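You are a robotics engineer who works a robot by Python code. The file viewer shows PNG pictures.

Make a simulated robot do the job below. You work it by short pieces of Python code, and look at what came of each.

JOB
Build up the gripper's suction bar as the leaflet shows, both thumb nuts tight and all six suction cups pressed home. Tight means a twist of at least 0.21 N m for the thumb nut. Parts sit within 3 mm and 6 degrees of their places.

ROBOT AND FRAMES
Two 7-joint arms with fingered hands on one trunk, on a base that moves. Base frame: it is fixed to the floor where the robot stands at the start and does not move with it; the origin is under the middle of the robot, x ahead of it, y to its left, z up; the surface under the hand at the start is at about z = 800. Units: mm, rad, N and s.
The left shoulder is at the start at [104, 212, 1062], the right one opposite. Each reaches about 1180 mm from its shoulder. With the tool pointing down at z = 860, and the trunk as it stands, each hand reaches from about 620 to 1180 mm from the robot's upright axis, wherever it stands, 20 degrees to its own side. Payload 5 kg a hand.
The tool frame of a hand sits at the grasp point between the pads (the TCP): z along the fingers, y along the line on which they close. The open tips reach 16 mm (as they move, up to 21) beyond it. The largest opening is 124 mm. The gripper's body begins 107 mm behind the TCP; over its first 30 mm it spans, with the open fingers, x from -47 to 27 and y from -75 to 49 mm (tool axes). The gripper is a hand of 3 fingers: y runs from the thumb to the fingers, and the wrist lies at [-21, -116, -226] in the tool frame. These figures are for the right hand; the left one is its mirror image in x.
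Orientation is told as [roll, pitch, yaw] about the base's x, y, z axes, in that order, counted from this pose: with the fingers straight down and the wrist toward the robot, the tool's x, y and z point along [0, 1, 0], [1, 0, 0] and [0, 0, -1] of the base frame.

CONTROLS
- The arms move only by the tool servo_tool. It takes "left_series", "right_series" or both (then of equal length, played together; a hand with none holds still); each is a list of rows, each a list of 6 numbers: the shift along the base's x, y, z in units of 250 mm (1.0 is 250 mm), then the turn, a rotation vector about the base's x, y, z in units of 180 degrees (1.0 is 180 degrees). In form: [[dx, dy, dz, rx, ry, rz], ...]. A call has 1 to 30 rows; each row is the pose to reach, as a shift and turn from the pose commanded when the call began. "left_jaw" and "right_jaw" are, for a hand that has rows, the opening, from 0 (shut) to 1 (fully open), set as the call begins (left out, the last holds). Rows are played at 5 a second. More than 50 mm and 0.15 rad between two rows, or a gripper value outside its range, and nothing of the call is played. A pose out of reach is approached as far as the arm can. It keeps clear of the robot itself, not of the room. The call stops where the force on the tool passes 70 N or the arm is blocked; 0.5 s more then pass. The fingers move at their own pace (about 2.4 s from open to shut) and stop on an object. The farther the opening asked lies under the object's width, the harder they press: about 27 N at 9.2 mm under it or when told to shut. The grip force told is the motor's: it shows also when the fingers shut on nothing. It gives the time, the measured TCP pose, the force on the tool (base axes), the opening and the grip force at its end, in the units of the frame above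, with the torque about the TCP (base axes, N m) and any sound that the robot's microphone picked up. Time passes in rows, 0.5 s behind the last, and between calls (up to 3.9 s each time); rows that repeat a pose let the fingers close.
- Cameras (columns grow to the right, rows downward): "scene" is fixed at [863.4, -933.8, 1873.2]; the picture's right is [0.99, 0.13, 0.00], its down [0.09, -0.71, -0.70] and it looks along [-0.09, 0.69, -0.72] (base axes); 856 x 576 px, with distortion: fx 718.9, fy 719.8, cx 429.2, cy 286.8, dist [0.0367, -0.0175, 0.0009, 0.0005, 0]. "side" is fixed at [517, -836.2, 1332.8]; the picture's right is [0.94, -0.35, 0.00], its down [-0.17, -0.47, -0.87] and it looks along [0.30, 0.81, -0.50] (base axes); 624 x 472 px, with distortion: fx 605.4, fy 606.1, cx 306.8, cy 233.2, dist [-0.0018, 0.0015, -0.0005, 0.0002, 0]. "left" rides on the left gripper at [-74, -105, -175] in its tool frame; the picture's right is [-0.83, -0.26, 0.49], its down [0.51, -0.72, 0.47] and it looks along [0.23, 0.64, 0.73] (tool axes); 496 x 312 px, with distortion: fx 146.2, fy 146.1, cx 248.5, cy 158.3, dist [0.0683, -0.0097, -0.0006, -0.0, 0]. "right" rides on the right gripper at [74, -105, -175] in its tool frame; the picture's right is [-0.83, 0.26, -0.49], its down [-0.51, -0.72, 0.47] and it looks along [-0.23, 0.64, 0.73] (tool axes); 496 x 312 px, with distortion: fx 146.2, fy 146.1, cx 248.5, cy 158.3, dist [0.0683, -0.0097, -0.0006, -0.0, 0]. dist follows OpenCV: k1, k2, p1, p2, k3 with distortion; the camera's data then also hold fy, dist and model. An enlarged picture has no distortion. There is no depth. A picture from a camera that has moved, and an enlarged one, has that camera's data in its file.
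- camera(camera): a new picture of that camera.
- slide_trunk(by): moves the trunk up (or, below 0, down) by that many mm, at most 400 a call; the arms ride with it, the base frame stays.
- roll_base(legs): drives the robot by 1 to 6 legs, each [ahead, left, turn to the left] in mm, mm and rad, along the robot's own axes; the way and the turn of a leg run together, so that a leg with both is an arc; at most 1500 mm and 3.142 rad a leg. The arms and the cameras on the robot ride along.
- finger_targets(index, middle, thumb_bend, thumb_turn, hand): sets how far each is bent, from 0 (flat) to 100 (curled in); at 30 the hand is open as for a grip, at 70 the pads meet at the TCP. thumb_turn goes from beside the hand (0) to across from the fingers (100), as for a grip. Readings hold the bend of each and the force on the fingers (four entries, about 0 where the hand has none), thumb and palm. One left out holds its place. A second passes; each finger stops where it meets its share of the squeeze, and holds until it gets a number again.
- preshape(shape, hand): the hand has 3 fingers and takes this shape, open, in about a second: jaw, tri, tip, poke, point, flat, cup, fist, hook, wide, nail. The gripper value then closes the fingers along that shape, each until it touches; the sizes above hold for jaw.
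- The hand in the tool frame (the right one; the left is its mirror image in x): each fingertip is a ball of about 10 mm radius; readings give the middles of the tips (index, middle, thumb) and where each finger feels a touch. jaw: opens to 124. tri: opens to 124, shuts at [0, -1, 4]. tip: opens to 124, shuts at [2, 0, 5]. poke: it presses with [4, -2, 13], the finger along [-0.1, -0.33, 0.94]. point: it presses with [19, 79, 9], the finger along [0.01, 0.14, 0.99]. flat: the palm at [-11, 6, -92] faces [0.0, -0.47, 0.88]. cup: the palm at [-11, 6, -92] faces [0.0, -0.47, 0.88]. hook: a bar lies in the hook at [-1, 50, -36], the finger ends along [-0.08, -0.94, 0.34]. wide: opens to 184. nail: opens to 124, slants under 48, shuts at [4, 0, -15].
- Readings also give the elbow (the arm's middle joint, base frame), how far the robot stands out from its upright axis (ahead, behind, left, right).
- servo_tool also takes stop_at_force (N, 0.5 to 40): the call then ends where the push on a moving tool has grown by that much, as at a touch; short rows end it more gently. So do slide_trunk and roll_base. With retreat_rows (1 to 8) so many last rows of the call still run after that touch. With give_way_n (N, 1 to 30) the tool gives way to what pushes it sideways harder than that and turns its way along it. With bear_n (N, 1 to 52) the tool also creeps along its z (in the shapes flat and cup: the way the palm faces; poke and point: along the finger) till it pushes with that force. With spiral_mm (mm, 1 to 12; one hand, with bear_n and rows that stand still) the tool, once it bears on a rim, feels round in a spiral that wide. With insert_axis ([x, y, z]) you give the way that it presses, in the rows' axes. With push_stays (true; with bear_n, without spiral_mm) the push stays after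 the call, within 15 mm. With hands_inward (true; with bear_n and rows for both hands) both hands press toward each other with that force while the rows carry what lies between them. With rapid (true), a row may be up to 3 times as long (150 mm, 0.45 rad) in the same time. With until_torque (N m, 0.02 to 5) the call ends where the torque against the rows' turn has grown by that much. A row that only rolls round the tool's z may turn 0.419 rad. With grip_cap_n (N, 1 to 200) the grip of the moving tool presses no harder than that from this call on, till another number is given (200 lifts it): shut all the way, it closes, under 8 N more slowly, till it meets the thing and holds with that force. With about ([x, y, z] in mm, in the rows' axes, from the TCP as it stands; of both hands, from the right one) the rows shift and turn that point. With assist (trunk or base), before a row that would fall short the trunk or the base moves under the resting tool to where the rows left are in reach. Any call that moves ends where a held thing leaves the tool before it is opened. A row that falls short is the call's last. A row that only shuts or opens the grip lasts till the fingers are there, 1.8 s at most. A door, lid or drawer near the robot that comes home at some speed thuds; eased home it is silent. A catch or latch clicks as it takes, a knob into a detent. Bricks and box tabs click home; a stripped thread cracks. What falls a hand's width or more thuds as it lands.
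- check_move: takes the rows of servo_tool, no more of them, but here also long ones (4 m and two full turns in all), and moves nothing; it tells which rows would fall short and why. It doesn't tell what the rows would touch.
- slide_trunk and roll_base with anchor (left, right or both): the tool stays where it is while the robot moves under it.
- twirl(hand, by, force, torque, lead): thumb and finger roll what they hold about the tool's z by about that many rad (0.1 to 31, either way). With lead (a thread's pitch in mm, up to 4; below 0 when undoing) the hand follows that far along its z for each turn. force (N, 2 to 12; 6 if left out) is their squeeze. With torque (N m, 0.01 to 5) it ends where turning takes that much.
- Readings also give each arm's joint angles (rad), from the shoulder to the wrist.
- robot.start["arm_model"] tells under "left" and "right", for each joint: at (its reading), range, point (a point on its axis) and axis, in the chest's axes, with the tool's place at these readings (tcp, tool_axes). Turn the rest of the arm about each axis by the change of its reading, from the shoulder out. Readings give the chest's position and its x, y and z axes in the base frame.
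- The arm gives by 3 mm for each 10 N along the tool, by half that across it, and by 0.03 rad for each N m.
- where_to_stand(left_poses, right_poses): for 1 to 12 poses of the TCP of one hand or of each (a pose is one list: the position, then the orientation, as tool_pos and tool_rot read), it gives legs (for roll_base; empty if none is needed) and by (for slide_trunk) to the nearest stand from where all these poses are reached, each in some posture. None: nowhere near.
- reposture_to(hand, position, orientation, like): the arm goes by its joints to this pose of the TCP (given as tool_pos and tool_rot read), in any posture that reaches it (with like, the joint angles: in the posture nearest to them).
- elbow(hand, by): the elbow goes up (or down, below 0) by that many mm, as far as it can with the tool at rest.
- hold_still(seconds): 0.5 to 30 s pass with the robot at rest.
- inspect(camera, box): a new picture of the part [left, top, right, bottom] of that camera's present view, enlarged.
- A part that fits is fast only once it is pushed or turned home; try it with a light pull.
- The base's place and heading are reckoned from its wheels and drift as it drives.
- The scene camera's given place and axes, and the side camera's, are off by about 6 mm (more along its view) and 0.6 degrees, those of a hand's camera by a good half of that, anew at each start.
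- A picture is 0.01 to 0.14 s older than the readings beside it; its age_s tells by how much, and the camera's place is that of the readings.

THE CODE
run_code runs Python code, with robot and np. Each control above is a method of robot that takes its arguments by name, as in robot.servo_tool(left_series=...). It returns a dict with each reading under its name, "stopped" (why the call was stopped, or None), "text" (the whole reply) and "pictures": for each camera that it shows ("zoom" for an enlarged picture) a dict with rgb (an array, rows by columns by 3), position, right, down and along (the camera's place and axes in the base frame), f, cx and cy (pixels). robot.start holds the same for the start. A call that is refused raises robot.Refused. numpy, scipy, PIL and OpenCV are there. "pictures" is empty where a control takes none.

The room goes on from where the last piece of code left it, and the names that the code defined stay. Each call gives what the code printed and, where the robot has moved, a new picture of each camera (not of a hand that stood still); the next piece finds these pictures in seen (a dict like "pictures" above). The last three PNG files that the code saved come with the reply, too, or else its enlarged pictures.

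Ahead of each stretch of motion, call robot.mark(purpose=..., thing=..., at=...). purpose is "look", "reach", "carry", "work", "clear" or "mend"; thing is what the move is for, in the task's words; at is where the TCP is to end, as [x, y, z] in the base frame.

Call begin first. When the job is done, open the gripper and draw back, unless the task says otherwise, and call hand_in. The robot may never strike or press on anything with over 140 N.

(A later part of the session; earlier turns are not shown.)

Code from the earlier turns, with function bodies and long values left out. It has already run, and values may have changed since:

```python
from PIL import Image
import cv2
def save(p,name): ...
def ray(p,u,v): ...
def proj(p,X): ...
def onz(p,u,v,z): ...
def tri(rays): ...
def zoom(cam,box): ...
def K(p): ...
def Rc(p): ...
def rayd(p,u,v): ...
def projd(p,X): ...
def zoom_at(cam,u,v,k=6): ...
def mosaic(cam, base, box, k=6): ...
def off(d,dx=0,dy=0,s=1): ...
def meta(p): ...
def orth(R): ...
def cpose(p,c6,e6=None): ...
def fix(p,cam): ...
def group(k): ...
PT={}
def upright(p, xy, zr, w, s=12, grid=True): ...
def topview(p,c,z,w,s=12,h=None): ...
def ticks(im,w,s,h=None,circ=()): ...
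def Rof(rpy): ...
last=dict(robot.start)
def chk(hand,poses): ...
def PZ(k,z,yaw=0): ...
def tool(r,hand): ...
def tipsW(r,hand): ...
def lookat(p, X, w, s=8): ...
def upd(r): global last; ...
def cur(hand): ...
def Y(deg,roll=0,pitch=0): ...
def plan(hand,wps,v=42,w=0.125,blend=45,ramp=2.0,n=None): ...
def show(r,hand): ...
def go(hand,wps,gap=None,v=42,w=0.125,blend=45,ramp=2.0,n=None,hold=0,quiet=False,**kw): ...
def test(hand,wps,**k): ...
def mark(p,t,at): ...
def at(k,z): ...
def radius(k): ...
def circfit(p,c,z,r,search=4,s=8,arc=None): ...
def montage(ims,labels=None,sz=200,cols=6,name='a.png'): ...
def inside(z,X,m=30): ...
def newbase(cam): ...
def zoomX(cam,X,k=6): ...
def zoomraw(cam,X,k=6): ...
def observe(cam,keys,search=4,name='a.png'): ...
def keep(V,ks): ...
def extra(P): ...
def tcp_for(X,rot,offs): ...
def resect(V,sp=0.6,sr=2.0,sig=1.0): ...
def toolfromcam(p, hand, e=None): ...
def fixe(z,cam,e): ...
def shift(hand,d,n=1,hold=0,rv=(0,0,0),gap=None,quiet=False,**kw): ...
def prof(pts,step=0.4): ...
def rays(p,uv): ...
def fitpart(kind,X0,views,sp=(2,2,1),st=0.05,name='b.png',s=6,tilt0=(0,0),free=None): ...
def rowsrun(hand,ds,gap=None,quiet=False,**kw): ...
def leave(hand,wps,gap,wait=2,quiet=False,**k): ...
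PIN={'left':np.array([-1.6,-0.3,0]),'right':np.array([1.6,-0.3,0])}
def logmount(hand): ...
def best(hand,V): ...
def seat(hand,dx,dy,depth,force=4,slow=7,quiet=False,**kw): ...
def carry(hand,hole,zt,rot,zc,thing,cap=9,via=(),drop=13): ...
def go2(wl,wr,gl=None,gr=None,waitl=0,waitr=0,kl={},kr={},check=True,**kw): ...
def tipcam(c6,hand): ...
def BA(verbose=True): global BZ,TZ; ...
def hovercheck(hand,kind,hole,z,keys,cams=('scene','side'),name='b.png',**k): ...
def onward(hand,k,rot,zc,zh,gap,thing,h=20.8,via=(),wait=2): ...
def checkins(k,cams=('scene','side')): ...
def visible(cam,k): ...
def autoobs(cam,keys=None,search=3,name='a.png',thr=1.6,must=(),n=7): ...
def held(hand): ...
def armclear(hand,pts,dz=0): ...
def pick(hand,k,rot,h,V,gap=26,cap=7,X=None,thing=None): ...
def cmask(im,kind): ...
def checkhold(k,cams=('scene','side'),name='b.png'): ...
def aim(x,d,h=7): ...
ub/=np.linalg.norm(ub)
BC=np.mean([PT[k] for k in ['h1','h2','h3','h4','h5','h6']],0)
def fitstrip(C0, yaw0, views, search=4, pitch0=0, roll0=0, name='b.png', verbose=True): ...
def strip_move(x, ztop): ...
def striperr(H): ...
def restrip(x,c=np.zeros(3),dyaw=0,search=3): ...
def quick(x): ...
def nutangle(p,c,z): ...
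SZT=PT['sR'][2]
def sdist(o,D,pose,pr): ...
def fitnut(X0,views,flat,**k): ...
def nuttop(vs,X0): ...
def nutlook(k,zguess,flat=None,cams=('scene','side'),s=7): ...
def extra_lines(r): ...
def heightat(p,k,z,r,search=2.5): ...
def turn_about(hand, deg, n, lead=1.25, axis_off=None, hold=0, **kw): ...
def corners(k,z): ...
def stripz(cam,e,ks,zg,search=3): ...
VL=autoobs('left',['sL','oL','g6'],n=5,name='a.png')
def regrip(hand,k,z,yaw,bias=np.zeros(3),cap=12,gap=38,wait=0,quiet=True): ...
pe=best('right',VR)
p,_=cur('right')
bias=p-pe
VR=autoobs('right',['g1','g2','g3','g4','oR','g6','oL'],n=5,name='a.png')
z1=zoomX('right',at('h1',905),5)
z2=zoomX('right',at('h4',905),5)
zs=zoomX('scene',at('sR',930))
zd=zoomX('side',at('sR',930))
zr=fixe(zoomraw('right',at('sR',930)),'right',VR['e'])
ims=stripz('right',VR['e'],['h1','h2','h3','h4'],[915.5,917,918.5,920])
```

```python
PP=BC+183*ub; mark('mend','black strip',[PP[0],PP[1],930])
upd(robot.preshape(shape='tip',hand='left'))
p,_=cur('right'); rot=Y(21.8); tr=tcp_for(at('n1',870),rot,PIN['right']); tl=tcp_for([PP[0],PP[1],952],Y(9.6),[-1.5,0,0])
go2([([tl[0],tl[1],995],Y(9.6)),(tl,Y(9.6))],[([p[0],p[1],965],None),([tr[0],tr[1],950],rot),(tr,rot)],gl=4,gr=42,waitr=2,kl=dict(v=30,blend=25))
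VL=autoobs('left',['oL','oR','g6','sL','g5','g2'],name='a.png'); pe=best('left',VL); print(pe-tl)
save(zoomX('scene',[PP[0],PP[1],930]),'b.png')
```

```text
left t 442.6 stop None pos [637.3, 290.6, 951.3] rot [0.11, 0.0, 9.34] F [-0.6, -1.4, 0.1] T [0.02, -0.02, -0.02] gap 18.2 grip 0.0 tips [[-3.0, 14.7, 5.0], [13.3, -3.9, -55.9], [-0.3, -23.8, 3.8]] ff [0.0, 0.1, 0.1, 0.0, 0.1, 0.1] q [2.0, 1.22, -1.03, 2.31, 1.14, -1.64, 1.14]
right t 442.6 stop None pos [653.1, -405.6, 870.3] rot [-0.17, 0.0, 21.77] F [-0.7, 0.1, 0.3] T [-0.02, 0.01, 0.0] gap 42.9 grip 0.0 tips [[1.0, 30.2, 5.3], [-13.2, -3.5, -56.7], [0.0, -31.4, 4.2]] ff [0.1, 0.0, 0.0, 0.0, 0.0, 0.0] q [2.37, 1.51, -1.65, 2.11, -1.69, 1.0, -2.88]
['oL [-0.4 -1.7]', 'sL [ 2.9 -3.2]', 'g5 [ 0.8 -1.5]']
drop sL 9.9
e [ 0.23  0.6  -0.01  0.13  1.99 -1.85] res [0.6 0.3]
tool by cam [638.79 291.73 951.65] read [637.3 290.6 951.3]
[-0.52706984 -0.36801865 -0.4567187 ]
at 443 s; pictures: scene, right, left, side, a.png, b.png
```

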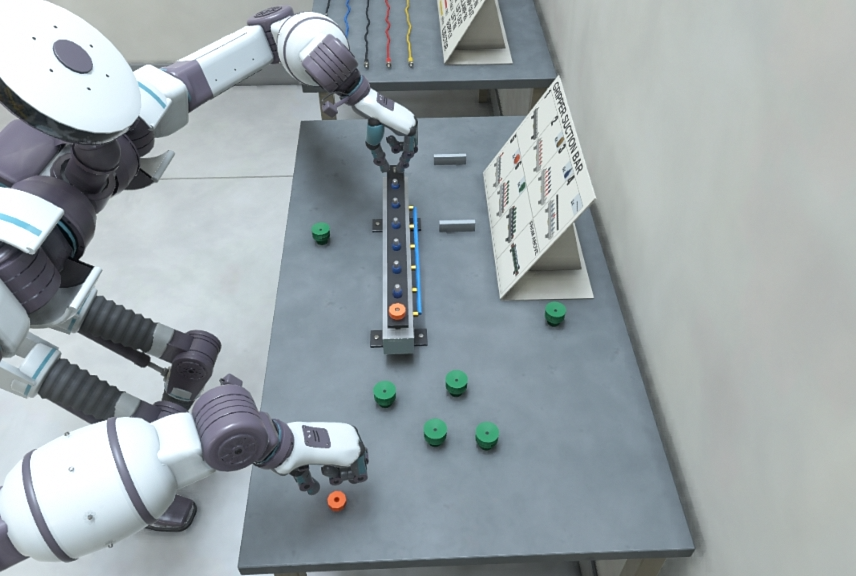

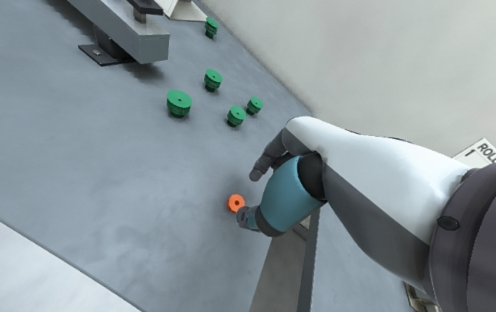

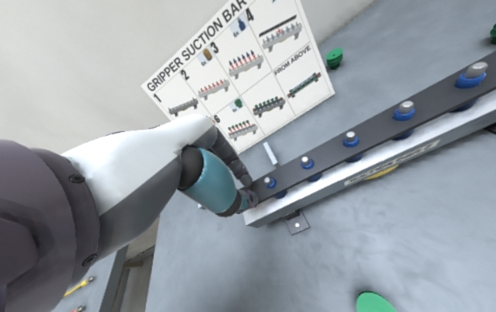

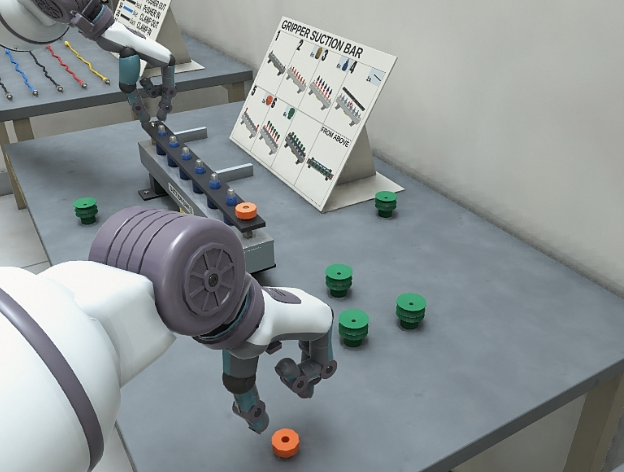

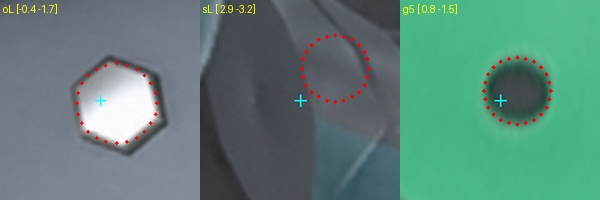

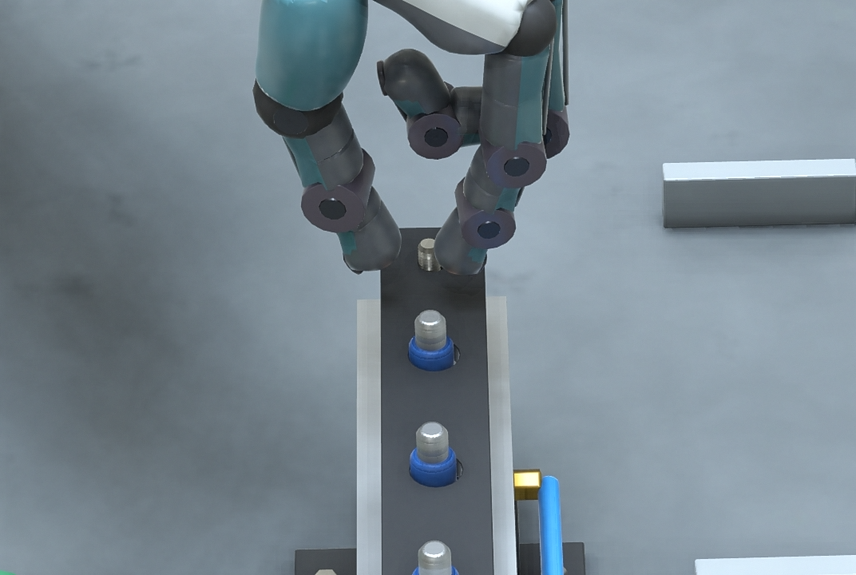

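```python
r=rowsrun('left',[(0.5,0.3,-z) for z in (1,3,5,7,9,10)],gap=0,grip_cap_n=9)
r=rowsrun('left',[(0,0,-z) for z in (2,4,6,7.5,9,10.5,12,13,14)],stop_at_force=8); print(r.get('left_touch'))
VL=autoobs('left',['oL','oR','g6','g5','g2'],name='a.png')
ims=stripz('left',VL['e'],['h6','h5','h4','h3'],[917,917,916.5,916],4); montage(ims,name='a.png')
```

```text
left t 444.7 stop None pos [637.9, 292.6, 941.9] rot [0.11, 0.0, 9.34] F [0.0, -0.1, 0.4] T [-0.01, -0.01, 0.01] gap 0.1 grip 8.5 tips [[-4.1, 5.8, 5.1], [12.7, -4.6, -58.3], [-0.2, -11.0, 4.7]] ff [0.0, 0.1, 0.0, 0.0, 0.1, 0.0] q [1.99, 1.22, -1.03, 2.31, 1.12, -1.62, 1.15]
left t 446.4 stop stopped in row 6 (left hand): the force on the tool changed by as much as was asked; the commanded pose now lies on the row's line, as far along as the tool got pos [638.9, 291.1, 939.6] rot [0.11, 0.0, 9.34] F [-0.1, 0.4, 0.1] T [-0.01, 0.04, 0.01] gap 0.1 grip 9.1 tips [[-4.1, 5.8, 5.1], [12.6, -4.3, -57.4], [-0.2, -11.0, 4.7]] ff [0.1, 0.0, 0.1, 0.1, 0.0, 0.0] q [1.98, 1.23, -1.03, 2.31, 1.12, -1.62, 1.15]
None
['oL [-0.8 -1.2]', 'g5 [-1.5 -0.5]']
e [ 0.26  0.48  0.21 -1.02  1.81 -0.66] res [0.5 0.1]
left {'h6': 915.2, 'h5': 915.8, 'h4': 915.9, 'h3': 916.0}
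at 447 s; pictures: scene, left, side, a.png
```

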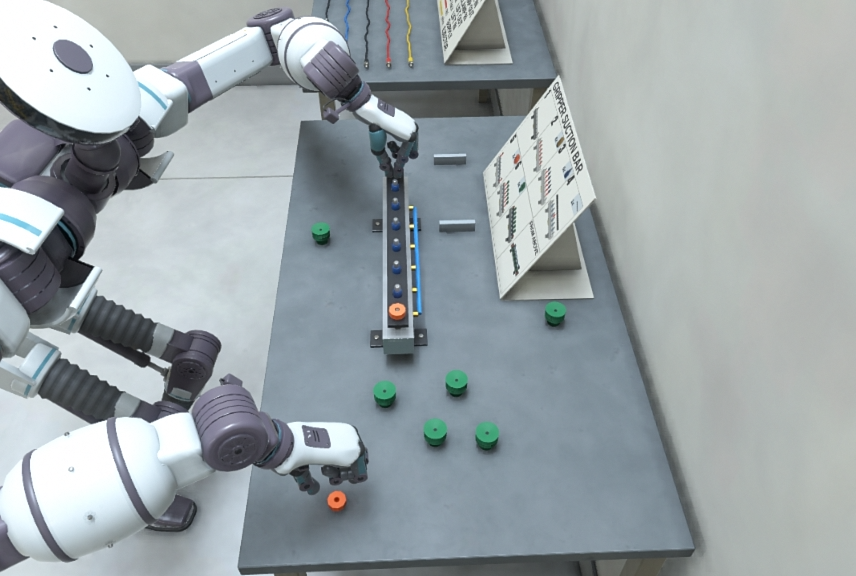

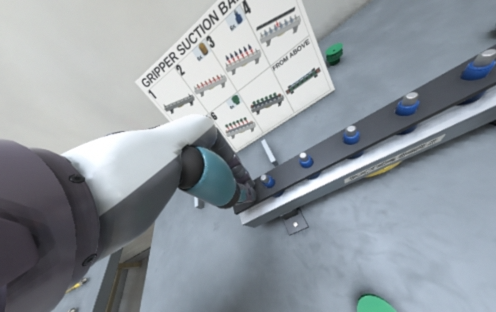

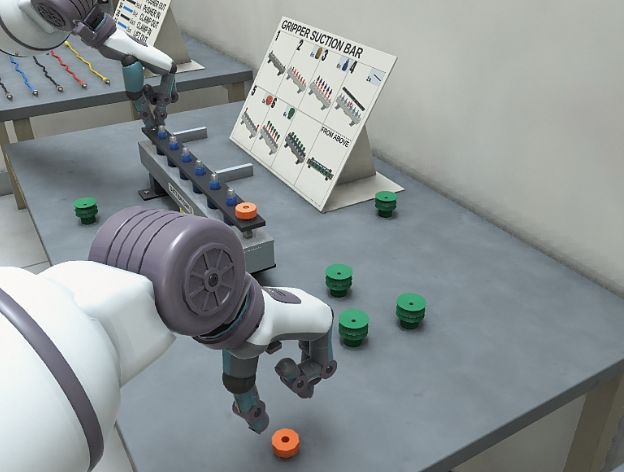

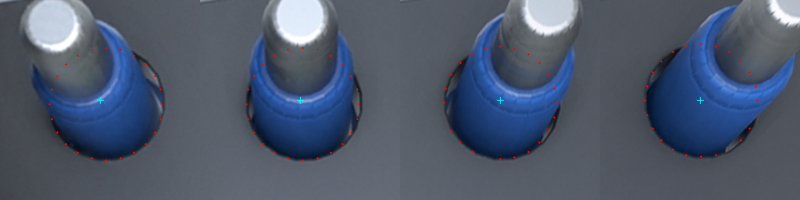

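```python
p,_=cur('left'); mark('clear','black strip',[660,590,1000])
go('left',[([p[0],p[1],1000],None),([660,590,1000],Y(-20))],gap=0)
VR=autoobs('right',must=['n1'],n=4,thr=2.5)
r=pick('right','n1',Y(21.8),17.8,VR,gap=40,thing='thumb nut 2'); assert 18<last['right_finger_gap']<32
carry('right','sL',SZT+5+17.5,Y(18),985,'thumb nut 2',cap=9,drop=15,via=[([600,100,985],Y(20))])
print(last['right_elbow'])
V=autoobs('right',['oL','g6','oR','g5'],name='a.png'); VL=autoobs('left',['oL','g6'],name='a.png')
c=at('sL',SZT+14); vs=[zoomX('scene',c),fixe(zoomraw('left',c),'left',VL['e']),fixe(zoomraw('right',c),'right',V['e'])]
x,_=fitnut(at('sL',SZT+5),vs,18,s=7); print('base - stud top',(x[:3]-PT['sL']).round(2))
T,e=nuttop(vs,x[:3]+[0,0,17.1]); print('top - stud',(T-PT['sL']).round(2),np.round(e,2)); best('right',V)
```

```text
left t 450.0 stop None pos [659.1, 589.8, 998.4] rot [-0.34, -0.06, -19.71] F [-0.4, 0.3, -0.4] T [0.01, 0.0, 0.01] gap 0.1 grip 8.5 tips [[-4.1, 5.8, 5.1], [12.6, -4.3, -57.4], [-0.2, -11.0, 4.7]] ff [0.0, 0.0, 0.1, 0.0, 0.0, 0.1] q [1.85, 1.56, -0.86, 1.73, 1.73, -1.28, -0.16]
['n1 [0.4 0.3]', 'g1 [ 0.3 -0.4]', 'g3 [-0.1 -0.2]', 'oR [ 0.5 -0.6]', 'g2 [-0.1 -0.6]']
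e [-0.56 -0.2   0.4  -0.41  0.4   0.2 ] res [0.5 0.3 0.3 0.1 0.3]
tool by cam [ 652.61 -404.35  871.23] read [ 653.  -404.4  871.9]
d [  1.    -1.97 -53.26]
right t 453.9 stop None pos [655.5, -405.3, 816.3] rot [-0.17, -0.06, 21.77] F [-1.0, 0.5, 0.5] T [-0.03, 0.0, 0.02] gap 25.7 grip 6.8 tips [[2.1, 21.8, 5.6], [-12.5, -4.4, -69.3], [0.5, -22.6, 3.4]] ff [4.9, 0.1, 0.0, 0.1, 5.2, 0.1] q [2.28, 1.51, -1.68, 2.11, -1.76, 0.9, -2.86]
[[-0.4, 15.7, 5.0], None, [-1.0, -13.8, 2.5]]
right t 459.8 stop None pos [635.5, 314.1, 955.3] rot [0.34, 0.11, 18.11] F [-0.2, -0.4, -0.5] T [0.03, 0.04, -0.01] gap 26.6 grip 9.2 tips [[2.8, 21.2, 5.4], [-12.6, -3.0, -71.1], [0.5, -22.6, 3.4]] ff [7.1, 0.0, 0.1, 0.0, 7.4, 0.0] q [2.52, 0.02, -1.59, 1.75, -1.92, 1.41, -1.66]
[635.4 313.6 954. ] [[-0.8, 15.3, 5.4], None, [-0.9, -15.4, 3.1]]
[563.3, -185.0, 1201.6]
['oL [-0.3  0.5]']
e [ 0.1  -0.16  0.07  0.04 -0.67  0.39] res [0.2]
['oL [ 1.1 -0.1]']
e [-0.28 -0.   -0.05  0.43 -1.24 -0.75] res [0.2]
fit n base [635.55 313.84 940.17] tilt(deg about x,y) [0.1 1.4] bias [0.38 0.34 0.3 ] sd [0.08 0.08 0.04] [0.4 0.4] inl [228, 211, 217]
base - stud top [0.41 0.   8.63]
top - stud [ 0.82 -0.17 25.41] [0.1  0.23 0.15]
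tool by cam [634.89 313.85 956.33] read [635.5 314.1 955.3]
at 461 s; pictures: scene, right, left, side, a.png, b.png
```

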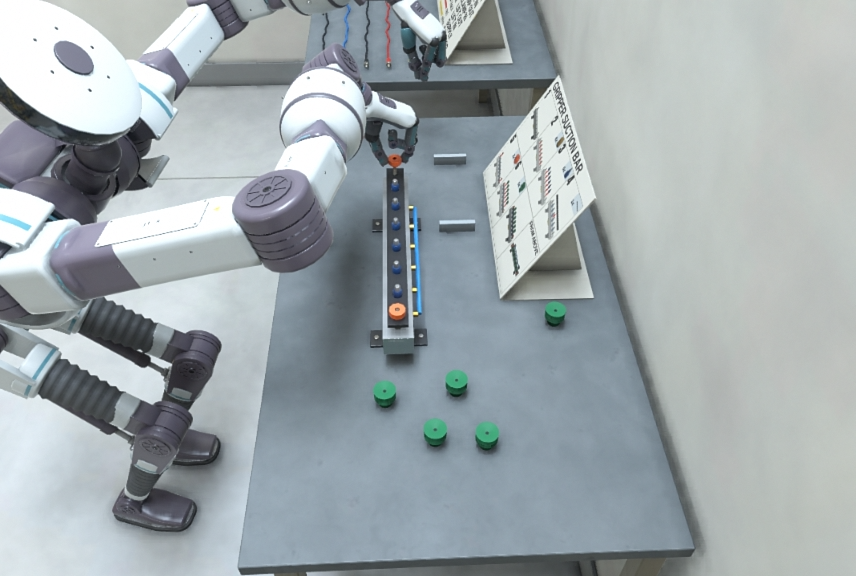

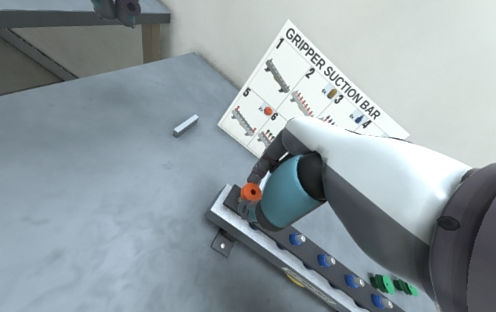

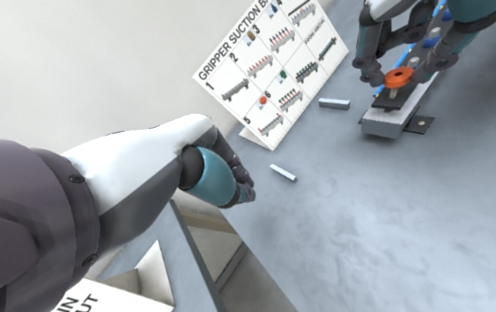

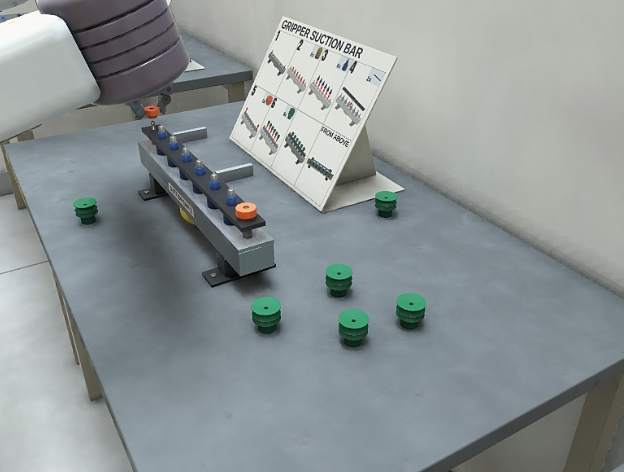

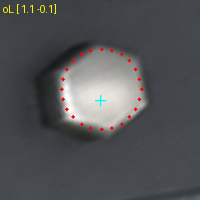

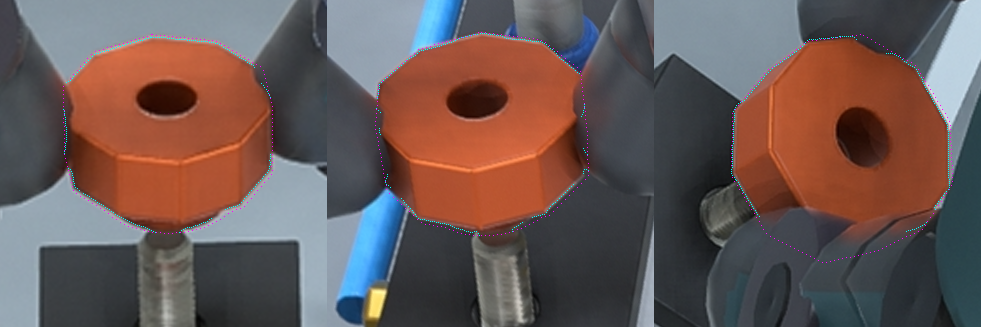

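```python
r=rowsrun('right',[(-0.6,0.05,-z) for z in (1.5,4,6.5,8.5,10.5,12.5,14.5,16,17.2,18.2,19.2,20.2,21)],stop_at_force=3.5); print(r.get('right_touch'),extra_lines(r))
def nutL(zg,flat=None):
    c=at('sL',zg+9); vs=[zoomX('scene',c),fixe(zoomraw('left',c),'left',VL['e'])]
    x,_=fitnut(at('sL',zg),vs,flat,s=7,sp=(1,1,3)) if flat is not None else fitpart('n',at('sL',zg),vs,s=7,sp=(1,1,3))
    T,e=nuttop(vs,x[:3]+[0,0,17.1]); print('top - stud',(T-PT['sL']).round(2),'z',T[2].round(2),np.round(e,2)); return x,vs
x,vs=nutL(last['right_tool_pos'][2]-16,18)
```

```text
right t 465.4 stop stopped in row 12 (right hand): the force on the tool changed by as much as was asked; the commanded pose now lies on the row's line, as far along as the tool got pos [633.9, 314.1, 937.1] rot [0.34, 0.11, 18.11] F [1.2, 1.8, 0.3] T [0.01, -0.05, 0.02] gap 26.6 grip 9.2 tips [[2.3, 21.7, 5.2], [-12.6, -3.0, -71.1], [1.4, -24.1, 3.5]] ff [8.1, 0.0, 0.1, 0.1, 7.2, 0.0] q [2.5, 0.02, -1.61, 1.76, -1.95, 1.4, -1.64]
[[-1.3, 15.1, 5.0], None, [-1.5, -14.0, 3.2]] ["right joints allow a turn about the tool's z of: [1.92, -1.047]", "stopped in row 12 (right hand): the force on the tool changed by as much as was asked; the commanded pose now lies on the row's line, as far along as the tool got"]
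fit n base [634.99 313.61 920.88] tilt(deg about x,y) [-1.9 -0.2] bias [0.1 0.3] sd [0.08 0.08 0.04] [0.5 0.4] inl [265, 247]
top - stud [-0.12  0.16  6.25] z 937.79 [0.14 0.14]
at 466 s; pictures: scene, right, side, b.png
```

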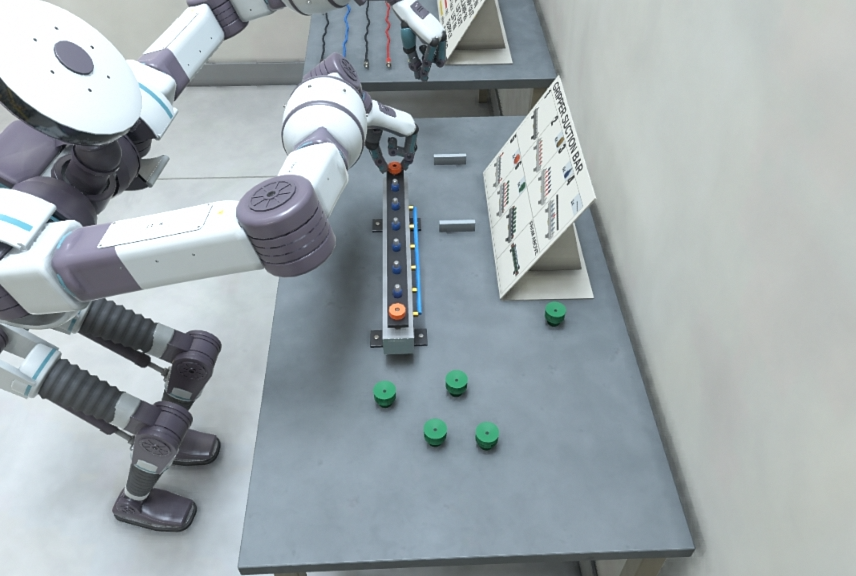

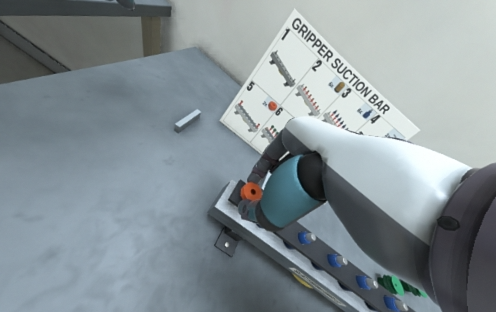

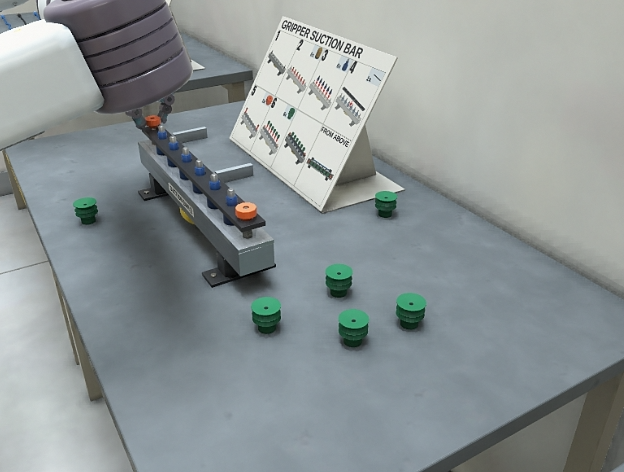

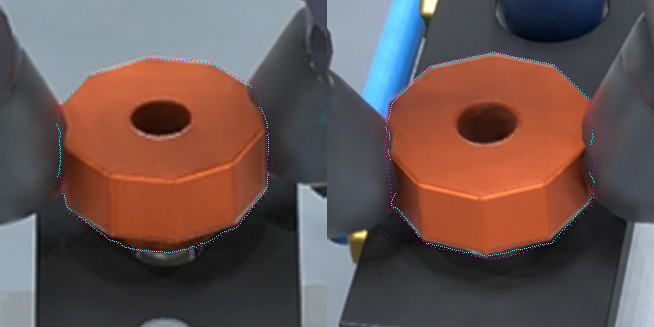

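```python
mark('work','thumb nut 2',np.array(last['right_tool_pos'])-[0,0,5.2])
r=upd(robot.twirl(hand='right',by=18,lead=1.25,torque=0.12)); show(r,'right'); print(extra_lines(r))
VL=autoobs('left',['oL','g6'],name='a.png'); x,vs=nutL(917)
```

```text
right t 517.2 stop None pos [633.0, 313.5, 934.4] rot [0.34, 0.11, 18.11] F [0.8, 0.7, 0.6] T [0.0, 0.0, 0.04] gap 27.9 grip 0.0 tips [[12.1, 24.6, 4.9], [-13.7, -4.3, -62.0], [-9.5, -23.5, 2.9]] ff [0.1, 0.0, 0.1, 0.1, 0.0, 0.1] q [2.5, 0.02, -1.61, 1.77, -1.96, 1.4, -1.64]
['fingers rolled: 17.994', 'strokes: 26']
['oL [ 1.1 -0.1]']
e [-0.28 -0.01 -0.05  0.42 -1.26 -0.75] res [0.2]
fit n base [635.39 313.95 915.75] tilt(deg about x,y) [-0.9 -1.4] bias [-0.08 -0.06] sd [0.1  0.1  0.05] [0.6 0.5] inl [247, 271]
top - stud [-0.11  0.24  1.1 ] z 932.64 [0.16 0.16]
at 518 s; pictures: scene, right, side, a.png, b.png
```

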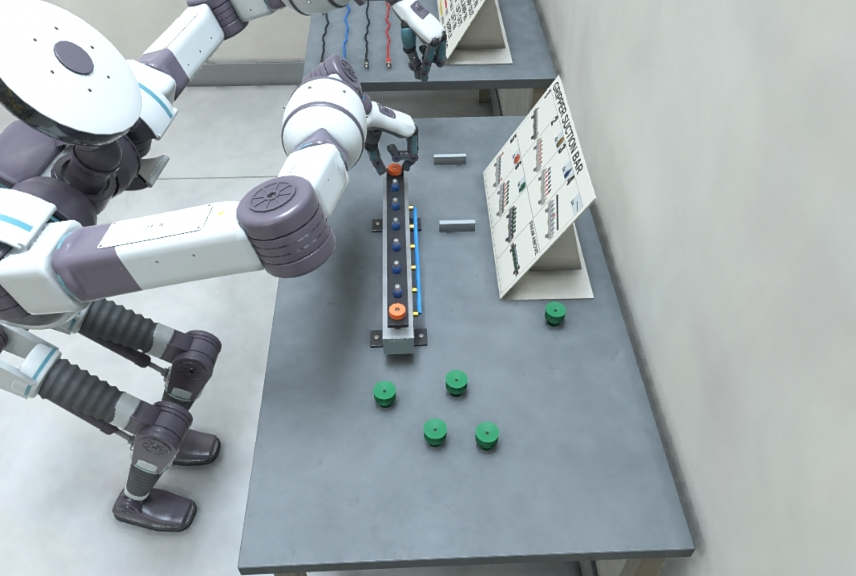

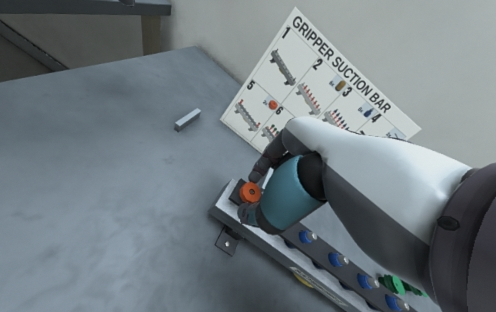

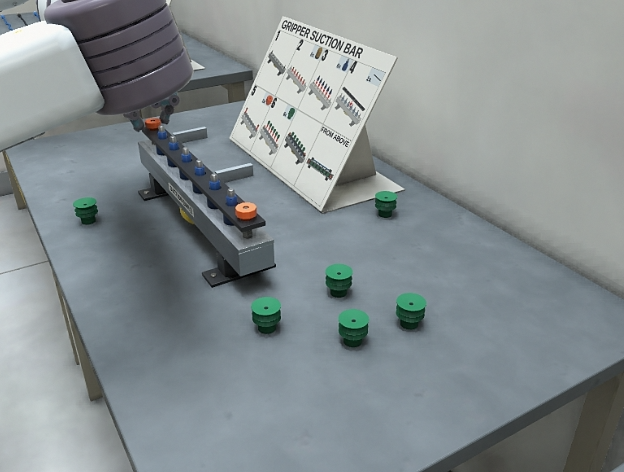

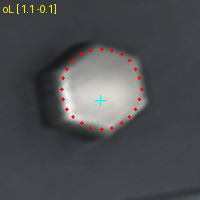

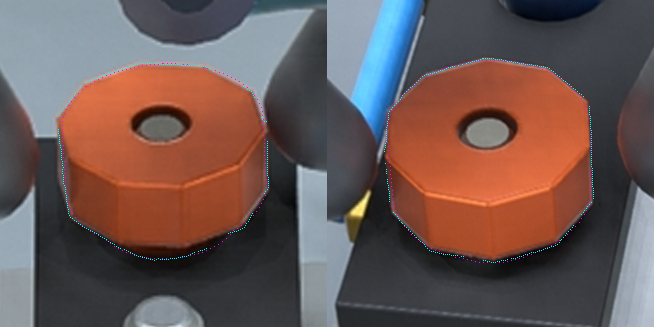

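```python
VR=autoobs('right',['oL','g6','oR','g5'],name='a.png')
a=[nutangle(z,PT['sL'],932.6)[:2] for z in vs]; print(a)
flat=np.mean([q[0] for q in a])+18; yw=flat+36*np.round((42-flat)/36); print('flat yaw',yw)
pe=best('right',VR); p,_=cur('right'); bias=p-pe
regrip('right','sL',931.6,yw,bias,cap=26,gap=40); r=shift('right',[0,0,0],hold=2,gap=0,grip_cap_n=26)
r=turn_about('right',-72,16,until_torque=0.28); print(r.get('right_touch'),extra_lines(r))
x,vs=nutL(915.5); print([nutangle(z,PT['sL'],932.4)[:2] for z in vs])
```

```text
['oL [-0.4  0.1]']
e [ 0.17 -0.04  0.06 -0.4  -0.47  0.21] res [0.1]
[(np.float64(3.7671680052906007), np.float64(0.28096980159761126)), (np.float64(3.4684559701895177), np.float64(0.24598255285411114))]
flat yaw 57.617811987740055
tool by cam [633.34 313.06 934.32] read [633.  313.5 934.4]
right t 523.2 stop None pos [637.2, 314.8, 930.7] rot [-0.17, 0.11, 57.52] F [-0.6, -2.9, 0.2] T [-0.05, 0.02, -0.09] gap 26.1 grip 26.0 tips [[2.4, 19.2, 3.5], [-11.4, -3.7, -67.0], [-0.3, -22.8, 2.6]] ff [21.3, 0.0, 0.0, 0.0, 23.9, 0.0] q [2.4, 0.13, -1.55, 1.74, -1.8, 1.07, -2.43]
right t 524.0 stop None pos [637.2, 314.8, 930.7] rot [-0.17, 0.11, 57.52] F [-0.7, -2.2, -0.1] T [0.01, 0.01, -0.1] gap 26.1 grip 26.3 tips [[2.4, 19.2, 3.5], [-11.7, -2.9, -71.1], [-0.3, -22.8, 2.6]] ff [21.2, 0.0, 0.0, 0.1, 23.6, 0.1] q [2.4, 0.13, -1.55, 1.74, -1.8, 1.07, -2.43]
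right t 529.8 stop stopped in row 15 (right hand): the torque grew by the amount asked; the commanded pose is now the measured one pos [636.0, 311.7, 930.9] rot [-0.06, -0.29, -3.21] F [-0.6, -1.2, 0.4] T [0.02, -0.02, 0.27] gap 24.6 grip 26.3 tips [[3.1, 19.0, 3.9], [-12.3, -1.5, -71.2], [0.4, -21.9, 2.9]] ff [22.2, 0.0, 0.1, 0.0, 23.1, 0.1] q [2.51, -0.07, -1.64, 1.7, -1.92, 1.62, -1.32]
[[1.7, 13.1, 4.2], None, [-0.3, -14.2, 3.4]] ["right joints allow a turn about the tool's z of: [1.571, -1.396]", 'stopped in row 15 (right hand): the torque grew by the amount asked; the commanded pose is now the measured one']
fit n base [634.9  313.69 915.56] tilt(deg about x,y) [-2.7  0.8] bias [-0.12 -0.  ] sd [0.13 0.1  0.05] [0.6 0.7] inl [166, 193]
top - stud [-0.1   0.3   0.93] z 932.47 [0.16 0.16]
[(np.float64(-14.274863981641454), np.float64(0.3379900808342703)), (np.float64(-12.647673800367427), np.float64(0.31057752274326283))]
at 530 s; pictures: scene, right, side, a.png, b.png
```

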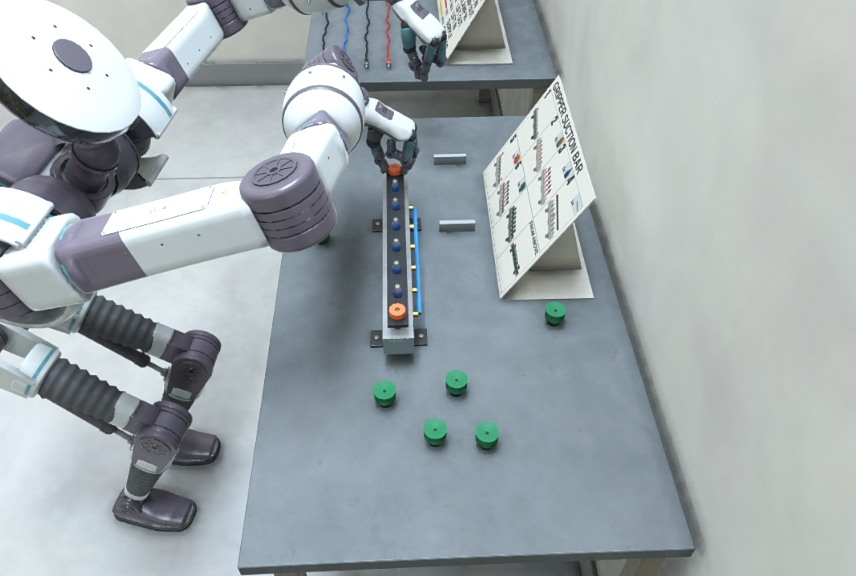

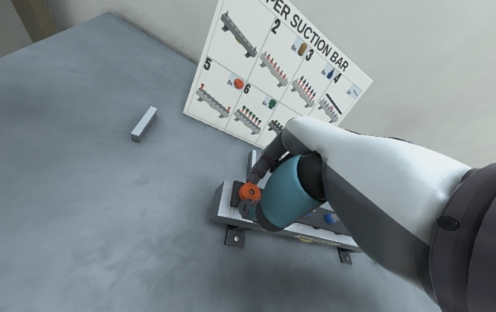

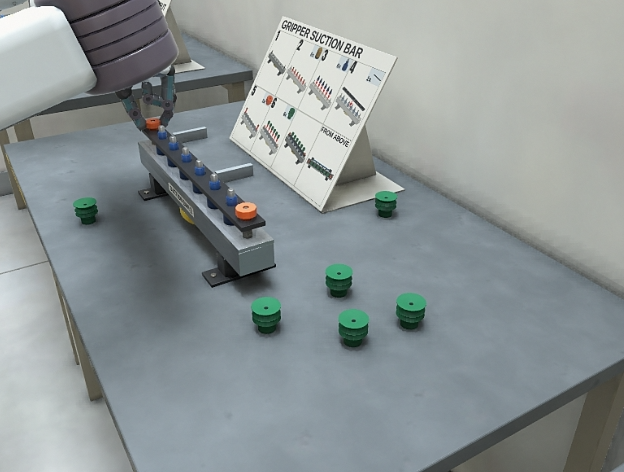

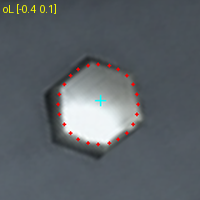

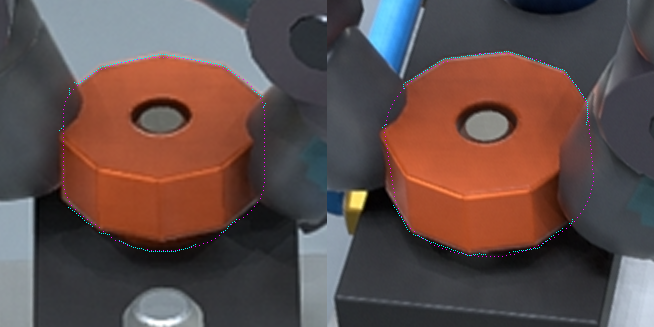

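```python
for i in range(2):
    r=upd(robot.hold_still(seconds=0.6)); print(r['right_wrist_torque'],r['right_ft_force'],r['left_wrist_torque'])
print([l for l in r['text'].split('\n') if 'mean' in l or 'sound' in l])
zs=zoomX('scene',at('sR',930)); zd=zoomX('side',at('sR',930))
print('right nut top',nuttop([zs,zd],at('sR',932.9))); print([nutangle(z,PT['sR'],932.9)[:2] for z in (zs,zd)])
ims=stripz('side',None,['h1','h2','h3','h4','h5','h6'],[915.6]*6,2); montage(ims,name='a.png')
```

```text
[0.0, -0.01, 0.32] [-1.2, -1.8, -0.1] [0.01, 0.06, 0.02]
[0.03, -0.01, 0.27] [-1.1, -1.8, 0.2] [0.0, -0.01, 0.01]
['left_mean force: [-0.03, 0.2, 0.1]', 'right_mean force: [-0.81, -1.73, -0.31]']
right nut top (array([704.4914314 , -94.44256046, 932.85702684]), [0.05365524001013478, 0.05365524001019856])
[(np.float64(-15.451060467313933), np.float64(0.27895640475429667)), (np.float64(-15.835793072689729), np.float64(0.2933076230935893))]
side {'h1': 915.5, 'h2': 915.5, 'h3': 915.5, 'h4': 915.4, 'h5': 915.4, 'h6': 915.4}
at 534 s; pictures: scene, side, a.png
```

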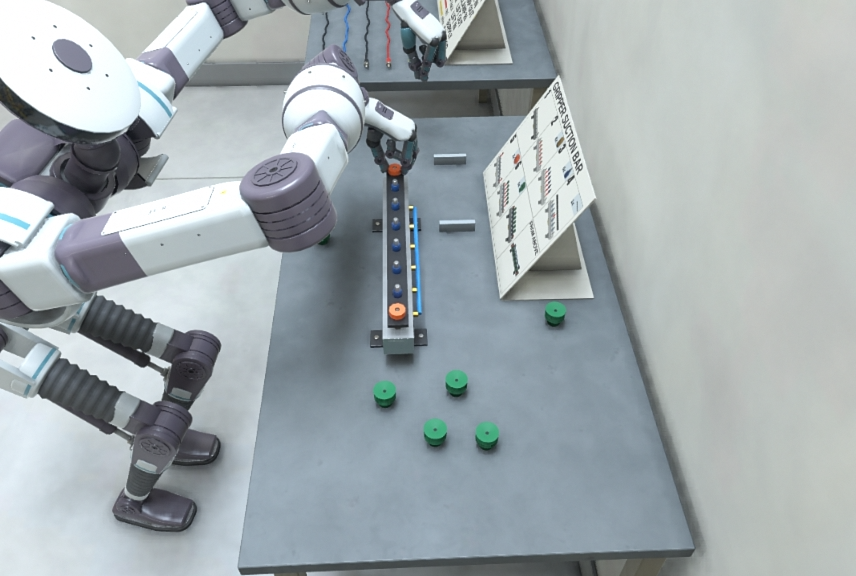

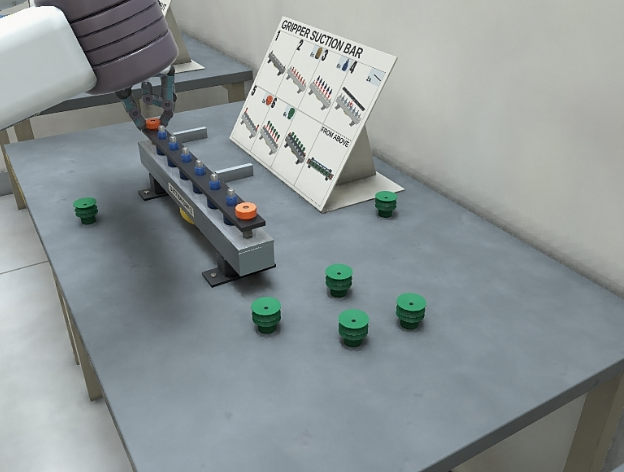

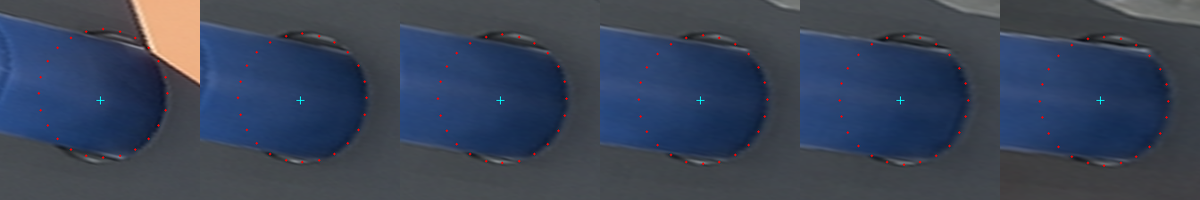

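```python
p,_=cur('right'); rot=Y(38.4); tg=tcp_for(at('sR',931.8),rot,PIN['right'])
mark('reach','thumb nut 1',tg)
wp=[([p[0],p[1],978],None),([tg[0],tg[1],978],rot),([tg[0],tg[1],955],rot)]; print(test('right',wp+[(tg,rot)],blend=20))
leave('right',wp,gap=42,wait=3,blend=20)
VR=autoobs('right',['g1','g2','g3','g4','oR','g6','oL'],n=5,name='a.png'); pe=best('right',VR); d=tg-pe; p,_=cur('right'); print(d)
go('right',[(p+d*[1,1,.3],rot),(p+d,rot)],v=14,blend=5,ramp=1.5,quiet=True)
r=shift('right',[0,0,0],hold=3,gap=0,grip_cap_n=26)
mark('work','thumb nut 1',tg)
r=turn_about('right',-72,12,until_torque=0.25); print(r.get('right_touch'),extra_lines(r))
zs=zoomX('scene',at('sR',930)); zd=zoomX('side',at('sR',930)); newbase('right'); zr=zoomX('right',at('sR',930))
print([nutangle(z,PT['sR'],932.6)[:2] for z in (zs,zd)],heightat(zd,'sR',932.6,4.4)[:2]); montage([topview(z,PT['sR'],932.6,22,7) for z in (zs,zd,zr)],sz=308,name='a.png')
```

```text
every row is in reach
right t 539.0 stop None pos [707.5, -92.5, 954.4] rot [-0.11, 0.23, 38.04] F [-0.1, -0.2, -0.2] T [0.02, 0.03, -0.01] gap 44.7 grip 0.1 tips [[0.8, 30.6, 4.5], [-11.9, -4.2, -57.0], [0.0, -31.7, 2.7]] ff [0.0, 0.1, 0.0, 0.0, 0.0, 0.0] q [2.4, 0.91, -1.53, 2.05, -1.7, 1.12, -2.59]
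['g1 [-1.3  0.6]', 'g3 [-1.7  1.1]', 'g4 [-2.2  1. ]', 'oR [-1.4  0.1]', 'oL [-1.  -1.6]']
e [ 0.34 -0.29  1.1  -1.1  -1.39 -0.25] res [0.1 0.5 0.2 0.8 0.5]
tool by cam [707.36 -92.78 956.27] read [707.5 -92.5 954.4]
[ -1.73067283  -2.05924643 -23.90554923]
right t 543.2 stop None pos [705.1, -97.4, 931.5] rot [-0.06, 0.11, 38.39] F [0.1, -0.3, 0.2] T [-0.02, 0.01, -0.04] gap 26.5 grip 11.7 tips [[1.6, 20.9, 4.7], [-11.8, -3.7, -69.2], [0.0, -21.3, 3.2]] ff [10.8, 0.0, 0.0, 0.0, 10.0, 0.0] q [2.37, 0.93, -1.54, 2.07, -1.74, 1.09, -2.6]
right t 547.3 stop None pos [702.6, -96.5, 931.6] rot [0.46, -0.23, -33.17] F [3.5, 5.3, 0.7] T [0.03, -0.04, 0.22] gap 24.1 grip 26.2 tips [[1.6, 20.9, 4.7], [-10.9, -3.5, -71.1], [-1.5, -20.6, 2.4]] ff [25.7, 0.0, 0.0, 0.0, 24.3, 0.0] q [2.48, 0.67, -1.66, 2.09, -1.96, 1.78, -1.21]
[[0.7, 15.5, 3.8], None, [1.6, -12.3, 3.5]] ["right joints allow a turn about the tool's z of: [4.538, -1.396]"]
[(np.float64(-1.7457017734665032), np.float64(0.2139507608431624)), (np.float64(-10.496118218379), np.float64(0.32460898800163906))] (np.float64(932.7183619330417), np.float64(-0.14708889952193321))
at 548 s; pictures: scene, right, side, a.png
```

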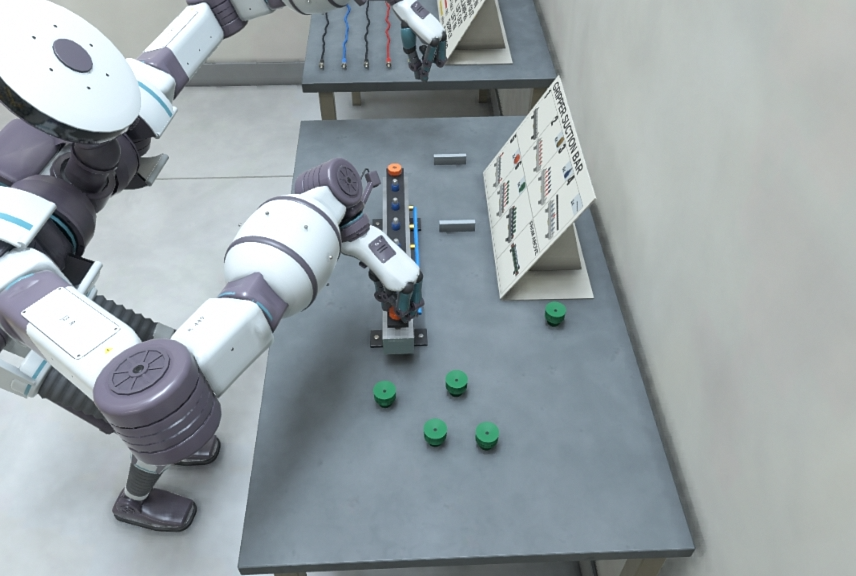

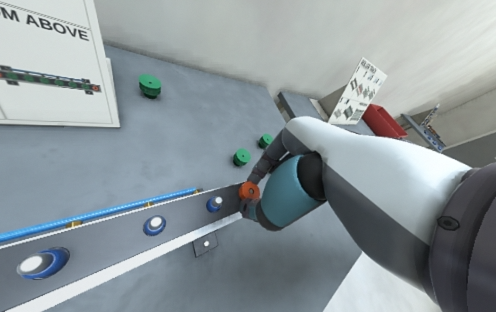

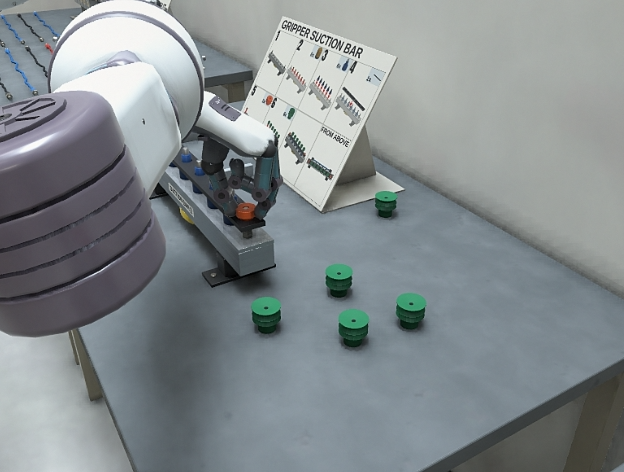

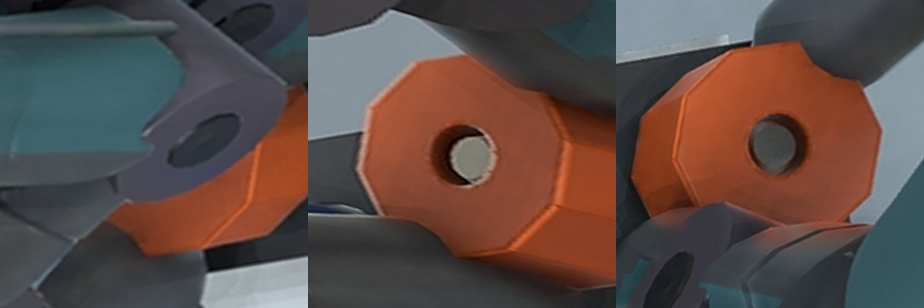

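```python
r=rowsrun('right',[(0.7*t,1.0*t,0,0,0,np.radians(-9)*t) for t in (.2,.4,.6,.8,1)],until_torque=0.1); print(extra_lines(r))
for i in range(2):
    r=upd(robot.hold_still(seconds=0.5)); print(r['right_wrist_torque'],r['right_ft_force'])
zd=zoomX('side',at('sR',930)); print(nutangle(zd,PT['sR'],932.6)[:2],heightat(zd,'sR',932.6,4.4)[:2])
```

```text
right t 551.8 stop None pos [702.7, -96.4, 931.8] rot [0.17, -0.11, -42.28] F [0.9, 2.4, 1.8] T [0.04, -0.05, 0.28] gap 23.0 grip 25.3 tips [[1.5, 21.3, 4.8], [-10.9, -3.5, -71.1], [-0.2, -21.2, 3.4]] ff [25.2, 0.0, 0.0, 0.0, 24.8, 0.0] q [2.55, 0.62, -1.74, 2.05, -1.87, 1.81, -1.05]
["right joints allow a turn about the tool's z of: [4.363, -1.571]"]
[0.01, -0.05, 0.2] [1.0, -0.2, 2.8]
[-0.01, -0.03, 0.26] [0.5, 0.1, 3.2]
(np.float64(16.655242749995466), np.float64(0.2953064463151386)) (np.float64(932.7030168998873), np.float64(-0.14335833899471717))
at 553 s; pictures: scene, right, side, 1058_zoom.png
```

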